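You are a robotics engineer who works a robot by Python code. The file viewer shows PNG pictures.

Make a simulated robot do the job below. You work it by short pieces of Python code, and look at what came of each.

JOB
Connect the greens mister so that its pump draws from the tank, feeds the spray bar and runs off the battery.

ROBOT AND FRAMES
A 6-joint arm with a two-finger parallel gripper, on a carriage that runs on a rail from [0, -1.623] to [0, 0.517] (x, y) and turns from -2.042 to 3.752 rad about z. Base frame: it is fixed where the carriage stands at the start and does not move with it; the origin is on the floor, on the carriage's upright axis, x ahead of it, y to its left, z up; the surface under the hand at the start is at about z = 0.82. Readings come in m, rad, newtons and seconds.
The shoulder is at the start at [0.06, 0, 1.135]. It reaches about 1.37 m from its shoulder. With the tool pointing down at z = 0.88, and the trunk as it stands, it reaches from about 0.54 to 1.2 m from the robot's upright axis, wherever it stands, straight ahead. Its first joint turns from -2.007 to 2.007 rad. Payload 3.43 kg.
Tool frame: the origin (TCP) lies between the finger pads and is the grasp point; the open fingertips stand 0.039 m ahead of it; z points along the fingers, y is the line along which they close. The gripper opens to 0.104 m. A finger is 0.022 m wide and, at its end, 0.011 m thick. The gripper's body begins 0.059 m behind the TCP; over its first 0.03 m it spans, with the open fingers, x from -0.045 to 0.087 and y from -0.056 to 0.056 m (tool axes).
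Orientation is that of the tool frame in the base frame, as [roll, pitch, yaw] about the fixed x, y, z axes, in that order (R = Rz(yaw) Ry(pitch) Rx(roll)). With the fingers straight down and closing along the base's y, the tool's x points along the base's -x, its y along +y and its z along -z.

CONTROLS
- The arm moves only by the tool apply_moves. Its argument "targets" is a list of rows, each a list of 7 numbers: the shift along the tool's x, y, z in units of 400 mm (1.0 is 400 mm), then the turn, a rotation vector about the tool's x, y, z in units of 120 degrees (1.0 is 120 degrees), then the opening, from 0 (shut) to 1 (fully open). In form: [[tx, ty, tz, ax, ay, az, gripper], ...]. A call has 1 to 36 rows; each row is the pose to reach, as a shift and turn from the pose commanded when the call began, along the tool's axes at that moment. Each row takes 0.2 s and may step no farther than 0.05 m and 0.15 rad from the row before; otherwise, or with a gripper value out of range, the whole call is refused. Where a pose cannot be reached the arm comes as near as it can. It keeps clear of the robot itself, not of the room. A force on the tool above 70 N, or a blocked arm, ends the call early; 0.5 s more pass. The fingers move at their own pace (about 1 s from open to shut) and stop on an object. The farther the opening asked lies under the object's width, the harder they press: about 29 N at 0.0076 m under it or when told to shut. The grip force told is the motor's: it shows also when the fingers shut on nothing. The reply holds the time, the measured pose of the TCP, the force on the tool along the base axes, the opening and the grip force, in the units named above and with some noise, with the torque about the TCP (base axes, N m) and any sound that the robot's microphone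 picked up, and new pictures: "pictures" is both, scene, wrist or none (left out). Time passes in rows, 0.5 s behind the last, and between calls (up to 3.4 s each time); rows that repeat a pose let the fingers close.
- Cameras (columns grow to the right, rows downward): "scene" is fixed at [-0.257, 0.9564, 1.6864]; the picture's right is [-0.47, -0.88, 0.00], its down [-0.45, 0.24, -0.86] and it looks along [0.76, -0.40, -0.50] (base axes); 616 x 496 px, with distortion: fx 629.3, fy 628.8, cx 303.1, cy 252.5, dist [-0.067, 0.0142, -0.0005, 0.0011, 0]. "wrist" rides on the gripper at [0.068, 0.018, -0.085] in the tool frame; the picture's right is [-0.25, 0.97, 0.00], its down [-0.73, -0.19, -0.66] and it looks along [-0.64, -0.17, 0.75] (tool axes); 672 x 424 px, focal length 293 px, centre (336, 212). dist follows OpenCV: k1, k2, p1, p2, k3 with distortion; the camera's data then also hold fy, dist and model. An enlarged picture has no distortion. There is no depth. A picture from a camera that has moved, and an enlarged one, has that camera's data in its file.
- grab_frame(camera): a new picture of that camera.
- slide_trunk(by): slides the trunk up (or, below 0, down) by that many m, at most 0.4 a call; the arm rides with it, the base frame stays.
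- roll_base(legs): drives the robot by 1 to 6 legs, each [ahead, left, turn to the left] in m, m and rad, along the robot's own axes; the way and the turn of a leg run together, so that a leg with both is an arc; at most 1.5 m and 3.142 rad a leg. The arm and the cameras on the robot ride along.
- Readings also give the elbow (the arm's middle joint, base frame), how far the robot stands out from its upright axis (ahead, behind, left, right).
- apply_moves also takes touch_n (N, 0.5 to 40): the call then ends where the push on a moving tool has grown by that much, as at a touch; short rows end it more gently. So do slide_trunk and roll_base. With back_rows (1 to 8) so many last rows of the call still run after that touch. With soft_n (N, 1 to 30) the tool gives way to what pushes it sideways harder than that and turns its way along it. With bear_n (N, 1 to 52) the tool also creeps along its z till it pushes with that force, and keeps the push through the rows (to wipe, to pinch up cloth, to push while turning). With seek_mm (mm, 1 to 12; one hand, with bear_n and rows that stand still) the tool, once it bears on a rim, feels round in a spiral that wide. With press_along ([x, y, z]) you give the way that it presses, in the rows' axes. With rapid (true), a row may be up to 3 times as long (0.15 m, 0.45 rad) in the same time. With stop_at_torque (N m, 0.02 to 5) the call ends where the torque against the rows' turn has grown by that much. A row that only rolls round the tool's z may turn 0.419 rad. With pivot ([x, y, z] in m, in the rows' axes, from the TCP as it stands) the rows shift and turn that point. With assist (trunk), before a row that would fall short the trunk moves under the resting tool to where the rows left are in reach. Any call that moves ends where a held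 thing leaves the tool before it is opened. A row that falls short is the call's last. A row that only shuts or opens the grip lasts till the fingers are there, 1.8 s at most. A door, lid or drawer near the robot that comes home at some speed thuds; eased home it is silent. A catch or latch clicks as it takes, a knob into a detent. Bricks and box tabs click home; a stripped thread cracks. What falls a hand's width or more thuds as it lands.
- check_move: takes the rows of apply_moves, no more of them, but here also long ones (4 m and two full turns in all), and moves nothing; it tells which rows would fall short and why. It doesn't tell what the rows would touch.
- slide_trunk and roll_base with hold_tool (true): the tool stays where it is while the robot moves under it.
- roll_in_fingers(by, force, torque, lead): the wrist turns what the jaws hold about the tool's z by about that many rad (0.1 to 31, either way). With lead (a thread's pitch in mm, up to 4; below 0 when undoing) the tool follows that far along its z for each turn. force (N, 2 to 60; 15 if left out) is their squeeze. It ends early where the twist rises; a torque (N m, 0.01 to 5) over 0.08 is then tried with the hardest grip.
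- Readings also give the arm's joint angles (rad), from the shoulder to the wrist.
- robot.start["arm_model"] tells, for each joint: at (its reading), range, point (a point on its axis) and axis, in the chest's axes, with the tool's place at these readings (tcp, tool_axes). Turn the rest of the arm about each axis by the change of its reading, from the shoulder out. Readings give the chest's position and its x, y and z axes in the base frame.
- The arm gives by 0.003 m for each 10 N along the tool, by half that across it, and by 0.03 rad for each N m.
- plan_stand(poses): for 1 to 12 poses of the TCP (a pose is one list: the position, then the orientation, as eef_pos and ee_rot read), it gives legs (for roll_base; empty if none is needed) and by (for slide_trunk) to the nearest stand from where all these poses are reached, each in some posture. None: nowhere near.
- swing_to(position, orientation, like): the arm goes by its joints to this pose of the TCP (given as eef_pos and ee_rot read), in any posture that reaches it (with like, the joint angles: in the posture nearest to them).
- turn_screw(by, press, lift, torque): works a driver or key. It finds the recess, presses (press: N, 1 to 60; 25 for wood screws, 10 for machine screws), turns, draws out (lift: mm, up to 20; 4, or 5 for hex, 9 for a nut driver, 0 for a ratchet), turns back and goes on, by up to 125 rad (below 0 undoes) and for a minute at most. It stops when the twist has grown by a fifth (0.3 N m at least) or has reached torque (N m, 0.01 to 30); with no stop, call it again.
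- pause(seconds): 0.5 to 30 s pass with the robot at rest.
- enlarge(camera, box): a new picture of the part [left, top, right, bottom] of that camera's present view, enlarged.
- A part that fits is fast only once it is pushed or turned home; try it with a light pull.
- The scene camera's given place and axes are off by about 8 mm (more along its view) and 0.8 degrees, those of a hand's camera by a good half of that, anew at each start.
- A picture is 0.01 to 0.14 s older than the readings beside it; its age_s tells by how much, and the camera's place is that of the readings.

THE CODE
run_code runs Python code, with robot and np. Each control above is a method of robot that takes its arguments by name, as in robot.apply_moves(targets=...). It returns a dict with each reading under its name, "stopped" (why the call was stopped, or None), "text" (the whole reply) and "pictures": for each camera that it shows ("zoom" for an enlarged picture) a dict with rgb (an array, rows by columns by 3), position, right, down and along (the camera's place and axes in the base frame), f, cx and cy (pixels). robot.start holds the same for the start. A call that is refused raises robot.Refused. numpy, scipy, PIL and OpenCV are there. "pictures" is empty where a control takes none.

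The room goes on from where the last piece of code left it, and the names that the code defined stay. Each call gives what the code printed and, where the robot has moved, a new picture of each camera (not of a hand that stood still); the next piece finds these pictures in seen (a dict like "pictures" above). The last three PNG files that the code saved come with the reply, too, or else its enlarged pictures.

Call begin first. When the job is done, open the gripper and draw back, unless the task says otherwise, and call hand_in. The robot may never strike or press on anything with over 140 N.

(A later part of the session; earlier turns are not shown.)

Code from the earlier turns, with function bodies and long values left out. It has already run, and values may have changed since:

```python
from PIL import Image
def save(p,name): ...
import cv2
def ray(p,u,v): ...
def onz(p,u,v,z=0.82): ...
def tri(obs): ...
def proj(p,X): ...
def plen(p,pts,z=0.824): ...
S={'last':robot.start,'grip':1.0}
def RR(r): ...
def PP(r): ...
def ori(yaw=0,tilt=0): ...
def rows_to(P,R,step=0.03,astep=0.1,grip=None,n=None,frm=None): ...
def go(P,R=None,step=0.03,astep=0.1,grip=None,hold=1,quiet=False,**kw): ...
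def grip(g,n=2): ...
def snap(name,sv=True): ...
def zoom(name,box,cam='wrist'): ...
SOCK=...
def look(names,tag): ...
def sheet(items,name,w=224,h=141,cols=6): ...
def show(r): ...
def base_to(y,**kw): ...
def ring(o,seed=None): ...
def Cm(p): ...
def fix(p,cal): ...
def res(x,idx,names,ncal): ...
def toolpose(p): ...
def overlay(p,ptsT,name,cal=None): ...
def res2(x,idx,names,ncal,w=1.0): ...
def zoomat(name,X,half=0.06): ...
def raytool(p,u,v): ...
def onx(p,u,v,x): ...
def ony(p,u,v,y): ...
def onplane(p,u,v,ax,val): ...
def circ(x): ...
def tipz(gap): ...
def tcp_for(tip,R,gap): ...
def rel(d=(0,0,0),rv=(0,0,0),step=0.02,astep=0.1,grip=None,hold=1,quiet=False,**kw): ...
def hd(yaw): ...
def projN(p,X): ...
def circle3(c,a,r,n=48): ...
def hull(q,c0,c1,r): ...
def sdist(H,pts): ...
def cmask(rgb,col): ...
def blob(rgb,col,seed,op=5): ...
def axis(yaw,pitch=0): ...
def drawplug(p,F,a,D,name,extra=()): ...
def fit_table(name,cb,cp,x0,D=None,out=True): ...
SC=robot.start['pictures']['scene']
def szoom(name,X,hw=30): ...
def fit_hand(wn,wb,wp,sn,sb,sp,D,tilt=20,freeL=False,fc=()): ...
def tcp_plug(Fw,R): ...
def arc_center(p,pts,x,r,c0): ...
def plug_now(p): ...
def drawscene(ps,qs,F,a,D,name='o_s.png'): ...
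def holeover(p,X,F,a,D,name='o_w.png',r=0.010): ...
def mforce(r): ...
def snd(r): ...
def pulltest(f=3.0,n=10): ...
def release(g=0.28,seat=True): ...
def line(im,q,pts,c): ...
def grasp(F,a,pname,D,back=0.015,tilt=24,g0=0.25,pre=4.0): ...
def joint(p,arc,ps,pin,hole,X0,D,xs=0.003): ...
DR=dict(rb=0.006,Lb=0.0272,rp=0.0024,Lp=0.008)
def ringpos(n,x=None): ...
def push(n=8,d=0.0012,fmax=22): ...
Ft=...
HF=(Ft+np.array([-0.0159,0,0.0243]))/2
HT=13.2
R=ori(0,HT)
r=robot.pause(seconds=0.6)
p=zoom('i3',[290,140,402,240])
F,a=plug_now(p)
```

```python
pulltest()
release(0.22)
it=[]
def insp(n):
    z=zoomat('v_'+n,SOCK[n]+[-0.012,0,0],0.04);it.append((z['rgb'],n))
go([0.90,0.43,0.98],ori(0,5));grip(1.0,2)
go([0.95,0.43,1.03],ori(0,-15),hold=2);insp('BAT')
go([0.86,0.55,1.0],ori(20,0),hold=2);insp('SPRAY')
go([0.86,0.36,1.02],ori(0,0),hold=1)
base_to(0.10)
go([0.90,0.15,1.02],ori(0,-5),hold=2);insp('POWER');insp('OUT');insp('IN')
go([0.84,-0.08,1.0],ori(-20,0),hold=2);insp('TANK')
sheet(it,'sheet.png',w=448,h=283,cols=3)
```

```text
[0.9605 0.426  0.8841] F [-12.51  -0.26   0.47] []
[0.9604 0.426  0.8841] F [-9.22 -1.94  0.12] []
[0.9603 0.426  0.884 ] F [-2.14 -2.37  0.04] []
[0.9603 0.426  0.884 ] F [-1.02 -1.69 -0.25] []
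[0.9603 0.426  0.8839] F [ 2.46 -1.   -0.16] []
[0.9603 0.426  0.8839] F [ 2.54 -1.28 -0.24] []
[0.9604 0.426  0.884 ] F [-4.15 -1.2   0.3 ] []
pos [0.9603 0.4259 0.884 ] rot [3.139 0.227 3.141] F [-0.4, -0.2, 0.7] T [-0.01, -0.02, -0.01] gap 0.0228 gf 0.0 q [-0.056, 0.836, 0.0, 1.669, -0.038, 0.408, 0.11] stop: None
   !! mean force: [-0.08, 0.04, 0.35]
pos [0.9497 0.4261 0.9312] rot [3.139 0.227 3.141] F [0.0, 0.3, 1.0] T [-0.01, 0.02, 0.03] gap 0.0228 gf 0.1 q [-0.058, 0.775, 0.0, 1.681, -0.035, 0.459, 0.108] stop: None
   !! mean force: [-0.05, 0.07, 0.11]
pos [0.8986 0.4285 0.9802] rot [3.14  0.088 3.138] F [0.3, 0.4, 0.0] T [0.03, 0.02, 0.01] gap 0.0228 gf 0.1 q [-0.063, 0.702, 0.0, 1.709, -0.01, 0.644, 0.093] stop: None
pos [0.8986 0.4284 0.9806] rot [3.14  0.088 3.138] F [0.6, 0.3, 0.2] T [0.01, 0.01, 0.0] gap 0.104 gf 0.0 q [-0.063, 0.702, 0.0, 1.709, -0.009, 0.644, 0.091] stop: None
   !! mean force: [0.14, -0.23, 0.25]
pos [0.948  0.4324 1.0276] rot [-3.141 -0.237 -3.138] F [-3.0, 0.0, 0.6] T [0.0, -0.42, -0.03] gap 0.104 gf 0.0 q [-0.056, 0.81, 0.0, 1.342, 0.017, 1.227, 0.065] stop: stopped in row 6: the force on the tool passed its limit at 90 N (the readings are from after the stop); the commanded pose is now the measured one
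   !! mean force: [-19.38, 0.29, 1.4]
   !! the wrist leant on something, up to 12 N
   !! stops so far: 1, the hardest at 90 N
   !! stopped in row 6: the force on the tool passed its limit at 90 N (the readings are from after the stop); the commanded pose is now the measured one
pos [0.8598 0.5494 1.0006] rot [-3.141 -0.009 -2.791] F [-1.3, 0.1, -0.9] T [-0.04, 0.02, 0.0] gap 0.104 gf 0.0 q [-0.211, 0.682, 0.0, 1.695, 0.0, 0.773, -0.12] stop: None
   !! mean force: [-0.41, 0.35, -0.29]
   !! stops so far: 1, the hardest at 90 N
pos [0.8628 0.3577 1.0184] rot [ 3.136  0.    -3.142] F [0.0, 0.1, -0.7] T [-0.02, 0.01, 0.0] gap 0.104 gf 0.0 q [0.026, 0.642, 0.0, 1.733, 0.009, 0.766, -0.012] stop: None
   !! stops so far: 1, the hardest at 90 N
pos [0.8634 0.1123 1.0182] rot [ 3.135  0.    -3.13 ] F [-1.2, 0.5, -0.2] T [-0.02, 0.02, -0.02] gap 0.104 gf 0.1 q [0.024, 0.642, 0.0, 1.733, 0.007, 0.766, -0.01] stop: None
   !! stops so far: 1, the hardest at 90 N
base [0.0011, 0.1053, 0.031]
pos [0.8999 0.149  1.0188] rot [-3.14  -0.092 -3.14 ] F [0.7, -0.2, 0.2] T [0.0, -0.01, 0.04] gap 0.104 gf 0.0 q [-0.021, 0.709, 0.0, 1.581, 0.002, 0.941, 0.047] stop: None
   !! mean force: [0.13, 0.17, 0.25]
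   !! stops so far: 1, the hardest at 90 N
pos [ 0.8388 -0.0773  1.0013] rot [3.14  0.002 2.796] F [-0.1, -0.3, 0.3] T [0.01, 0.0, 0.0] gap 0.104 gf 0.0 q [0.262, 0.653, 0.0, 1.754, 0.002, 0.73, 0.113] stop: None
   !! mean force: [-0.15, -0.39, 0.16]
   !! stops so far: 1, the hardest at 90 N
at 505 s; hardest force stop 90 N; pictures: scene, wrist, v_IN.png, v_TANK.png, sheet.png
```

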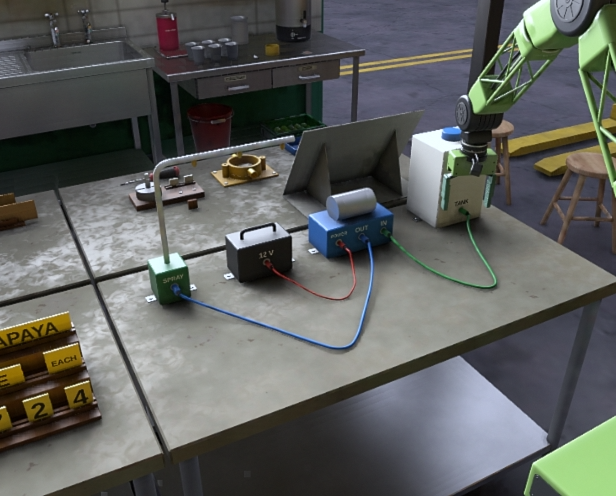

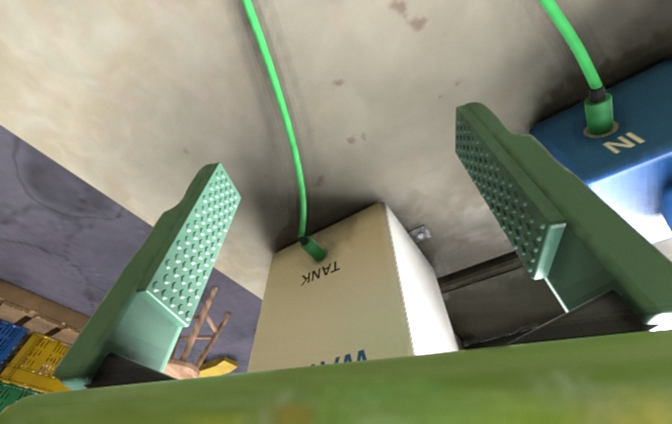

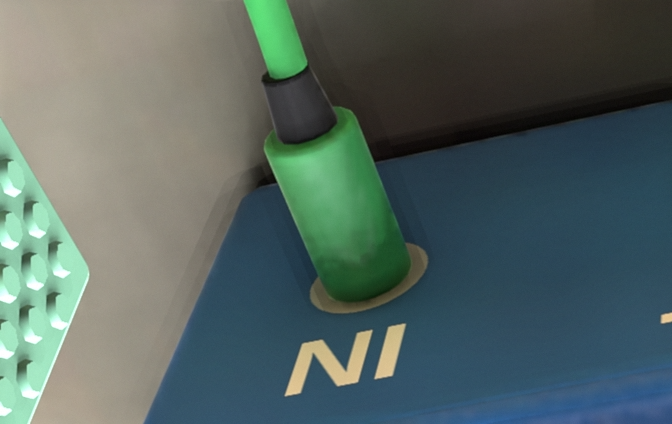

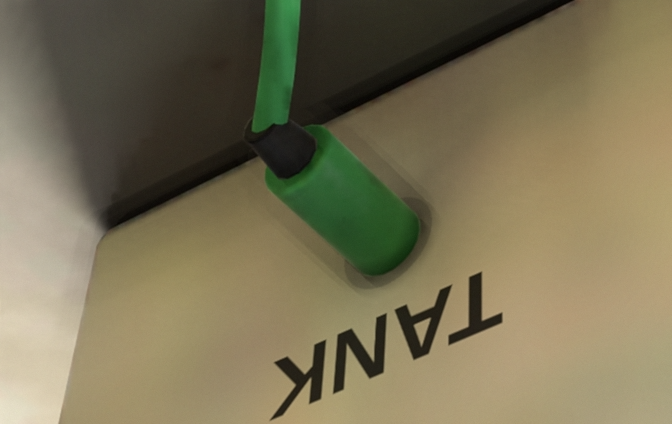

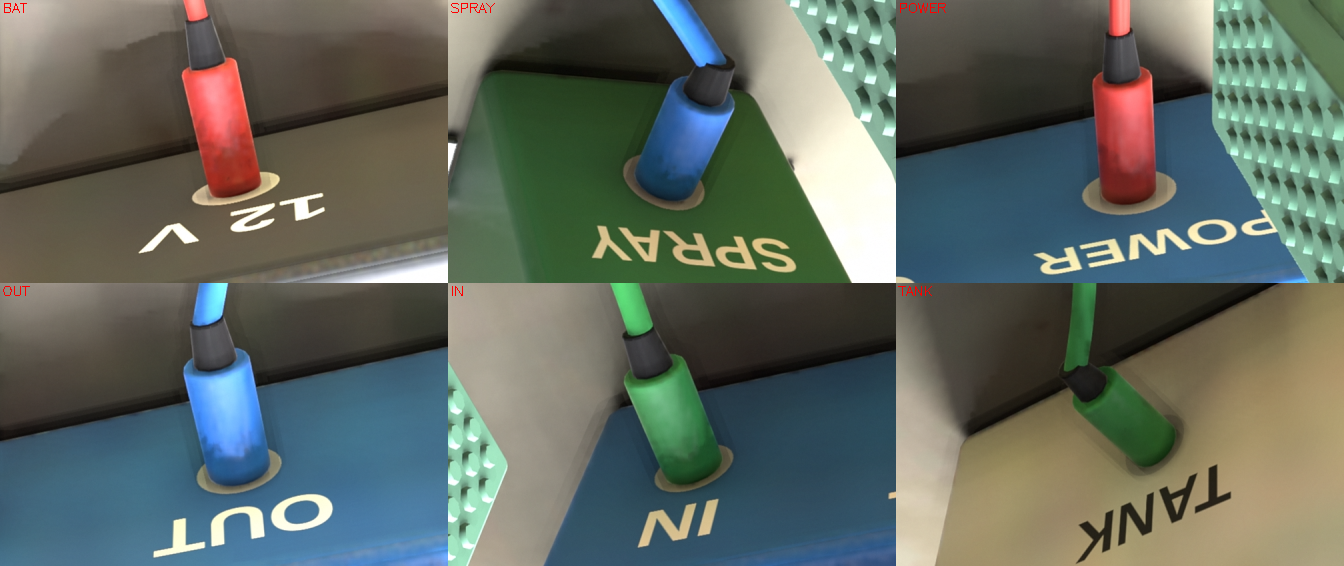

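```python
go([0.70,0.0,1.19],ori(0,0),step=0.02,hold=2)
r=robot.pause(seconds=3);S['last']=r;show(r)
now=robot.grab_frame(camera='scene')['pictures']['scene']
a0=SC['rgb'];a1_=now['rgb']
df=np.abs(cv2.GaussianBlur(a0,(0,0),1).astype(int)-cv2.GaussianBlur(a1_,(0,0),1).astype(int)).max(2)
Image.fromarray(np.hstack([a0,a1_,np.repeat(np.clip(df*4,0,255).astype(np.uint8)[...,None],3,2)])).save('cmp.png')
zoom('s4',[130,110,330,320],'scene')
print('bar',onplane(SC,230,150,0,1.035))
zoom('s8',[140,180,510,380],'scene');
```

```text
pos [ 0.7013 -0.0005  1.1891] rot [-3.139  0.004  3.135] F [0.3, 0.5, 0.9] T [-0.01, 0.01, 0.0] gap 0.104 gf 0.0 q [0.194, 0.312, 0.0, 1.918, -0.003, 0.906, -0.154] stop: None
   !! mean force: [-0.03, 0.78, 0.29]
   !! stops so far: 1, the hardest at 90 N
pos [ 0.7011 -0.0003  1.1894] rot [-3.139  0.004  3.135] F [0.1, -0.1, -0.7] T [-0.01, 0.04, 0.0] gap 0.104 gf 0.0 q [0.195, 0.312, 0.0, 1.918, -0.003, 0.908, -0.154] stop: None
   !! mean force: [0.06, -0.02, 0.03]
   !! stops so far: 1, the hardest at 90 N
bar [1.035  0.4644 1.1604]
at 511 s; pictures: scene, wrist, cmp.png, s4.png, s8.png
```

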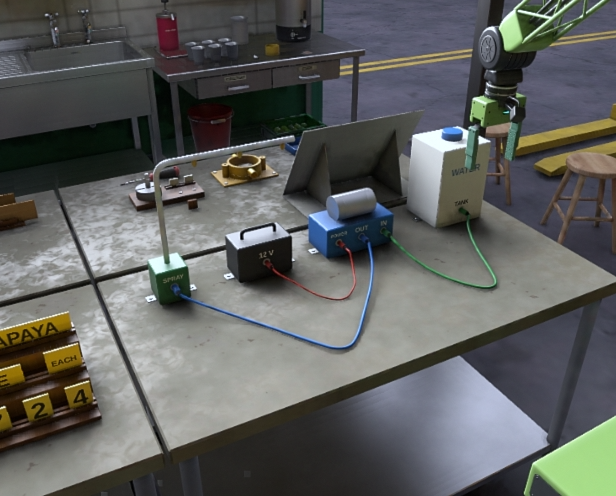

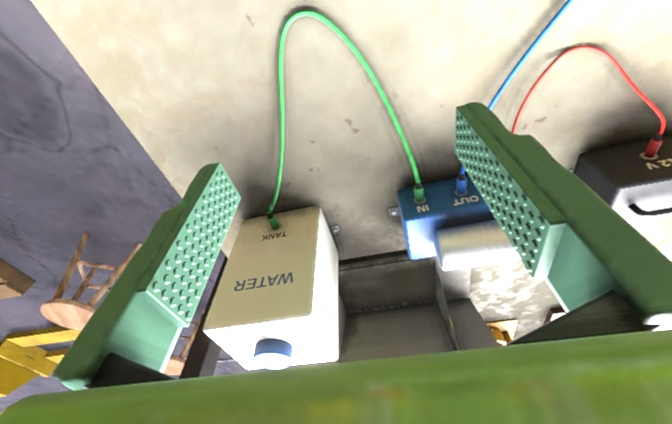

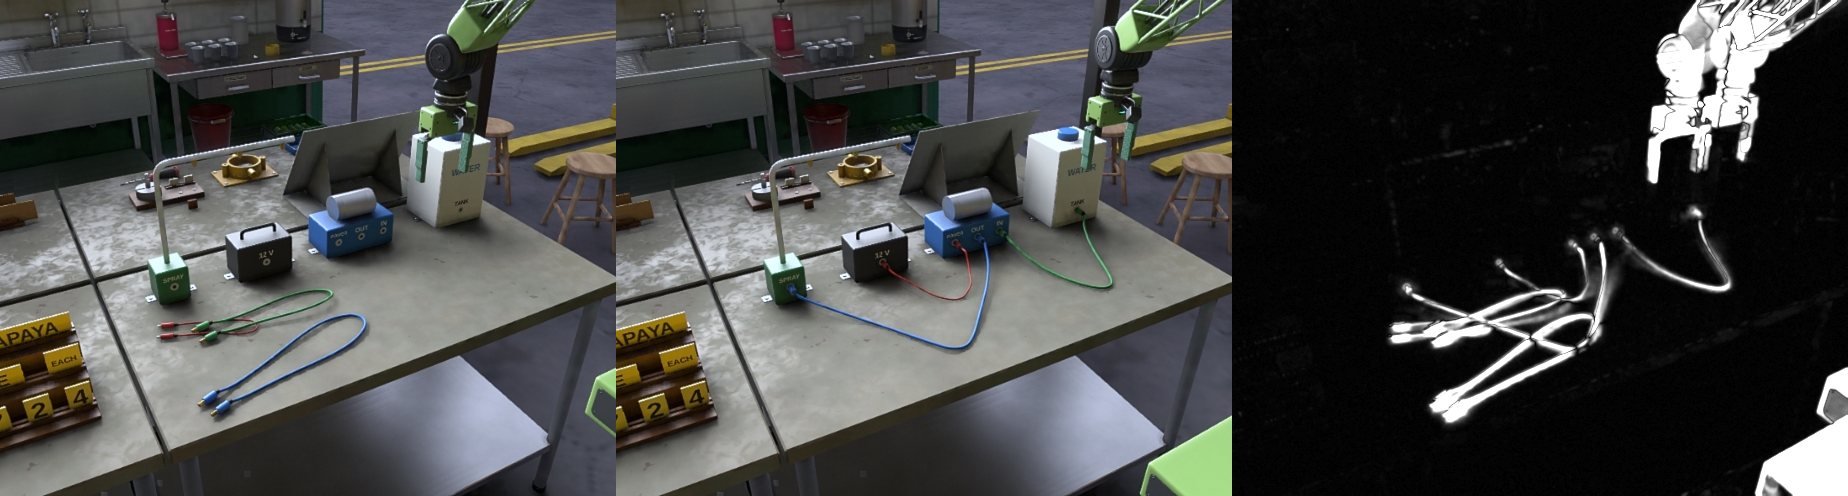

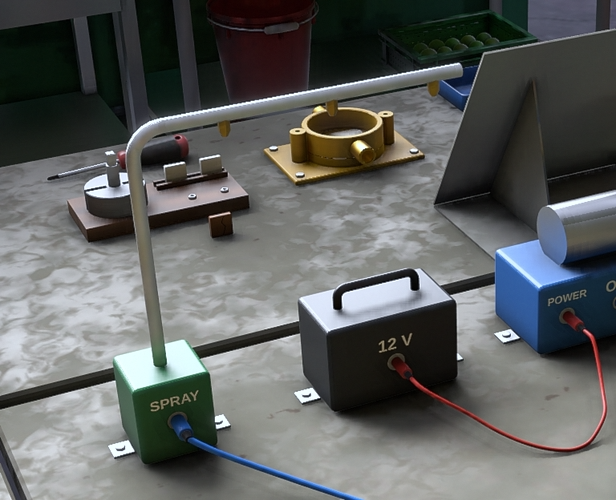

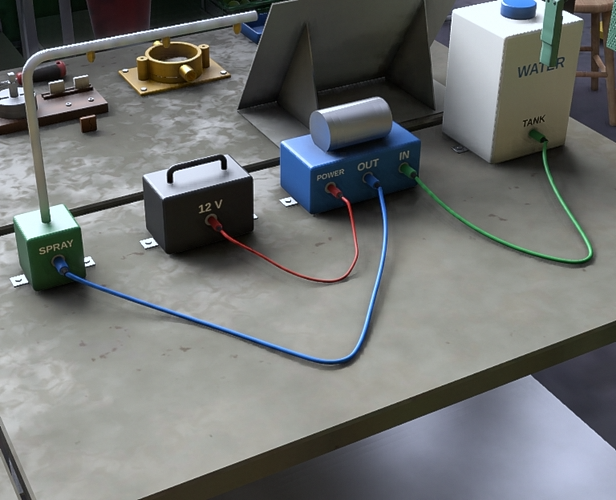

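Request:
hand_in()

```text
Handed in.
```

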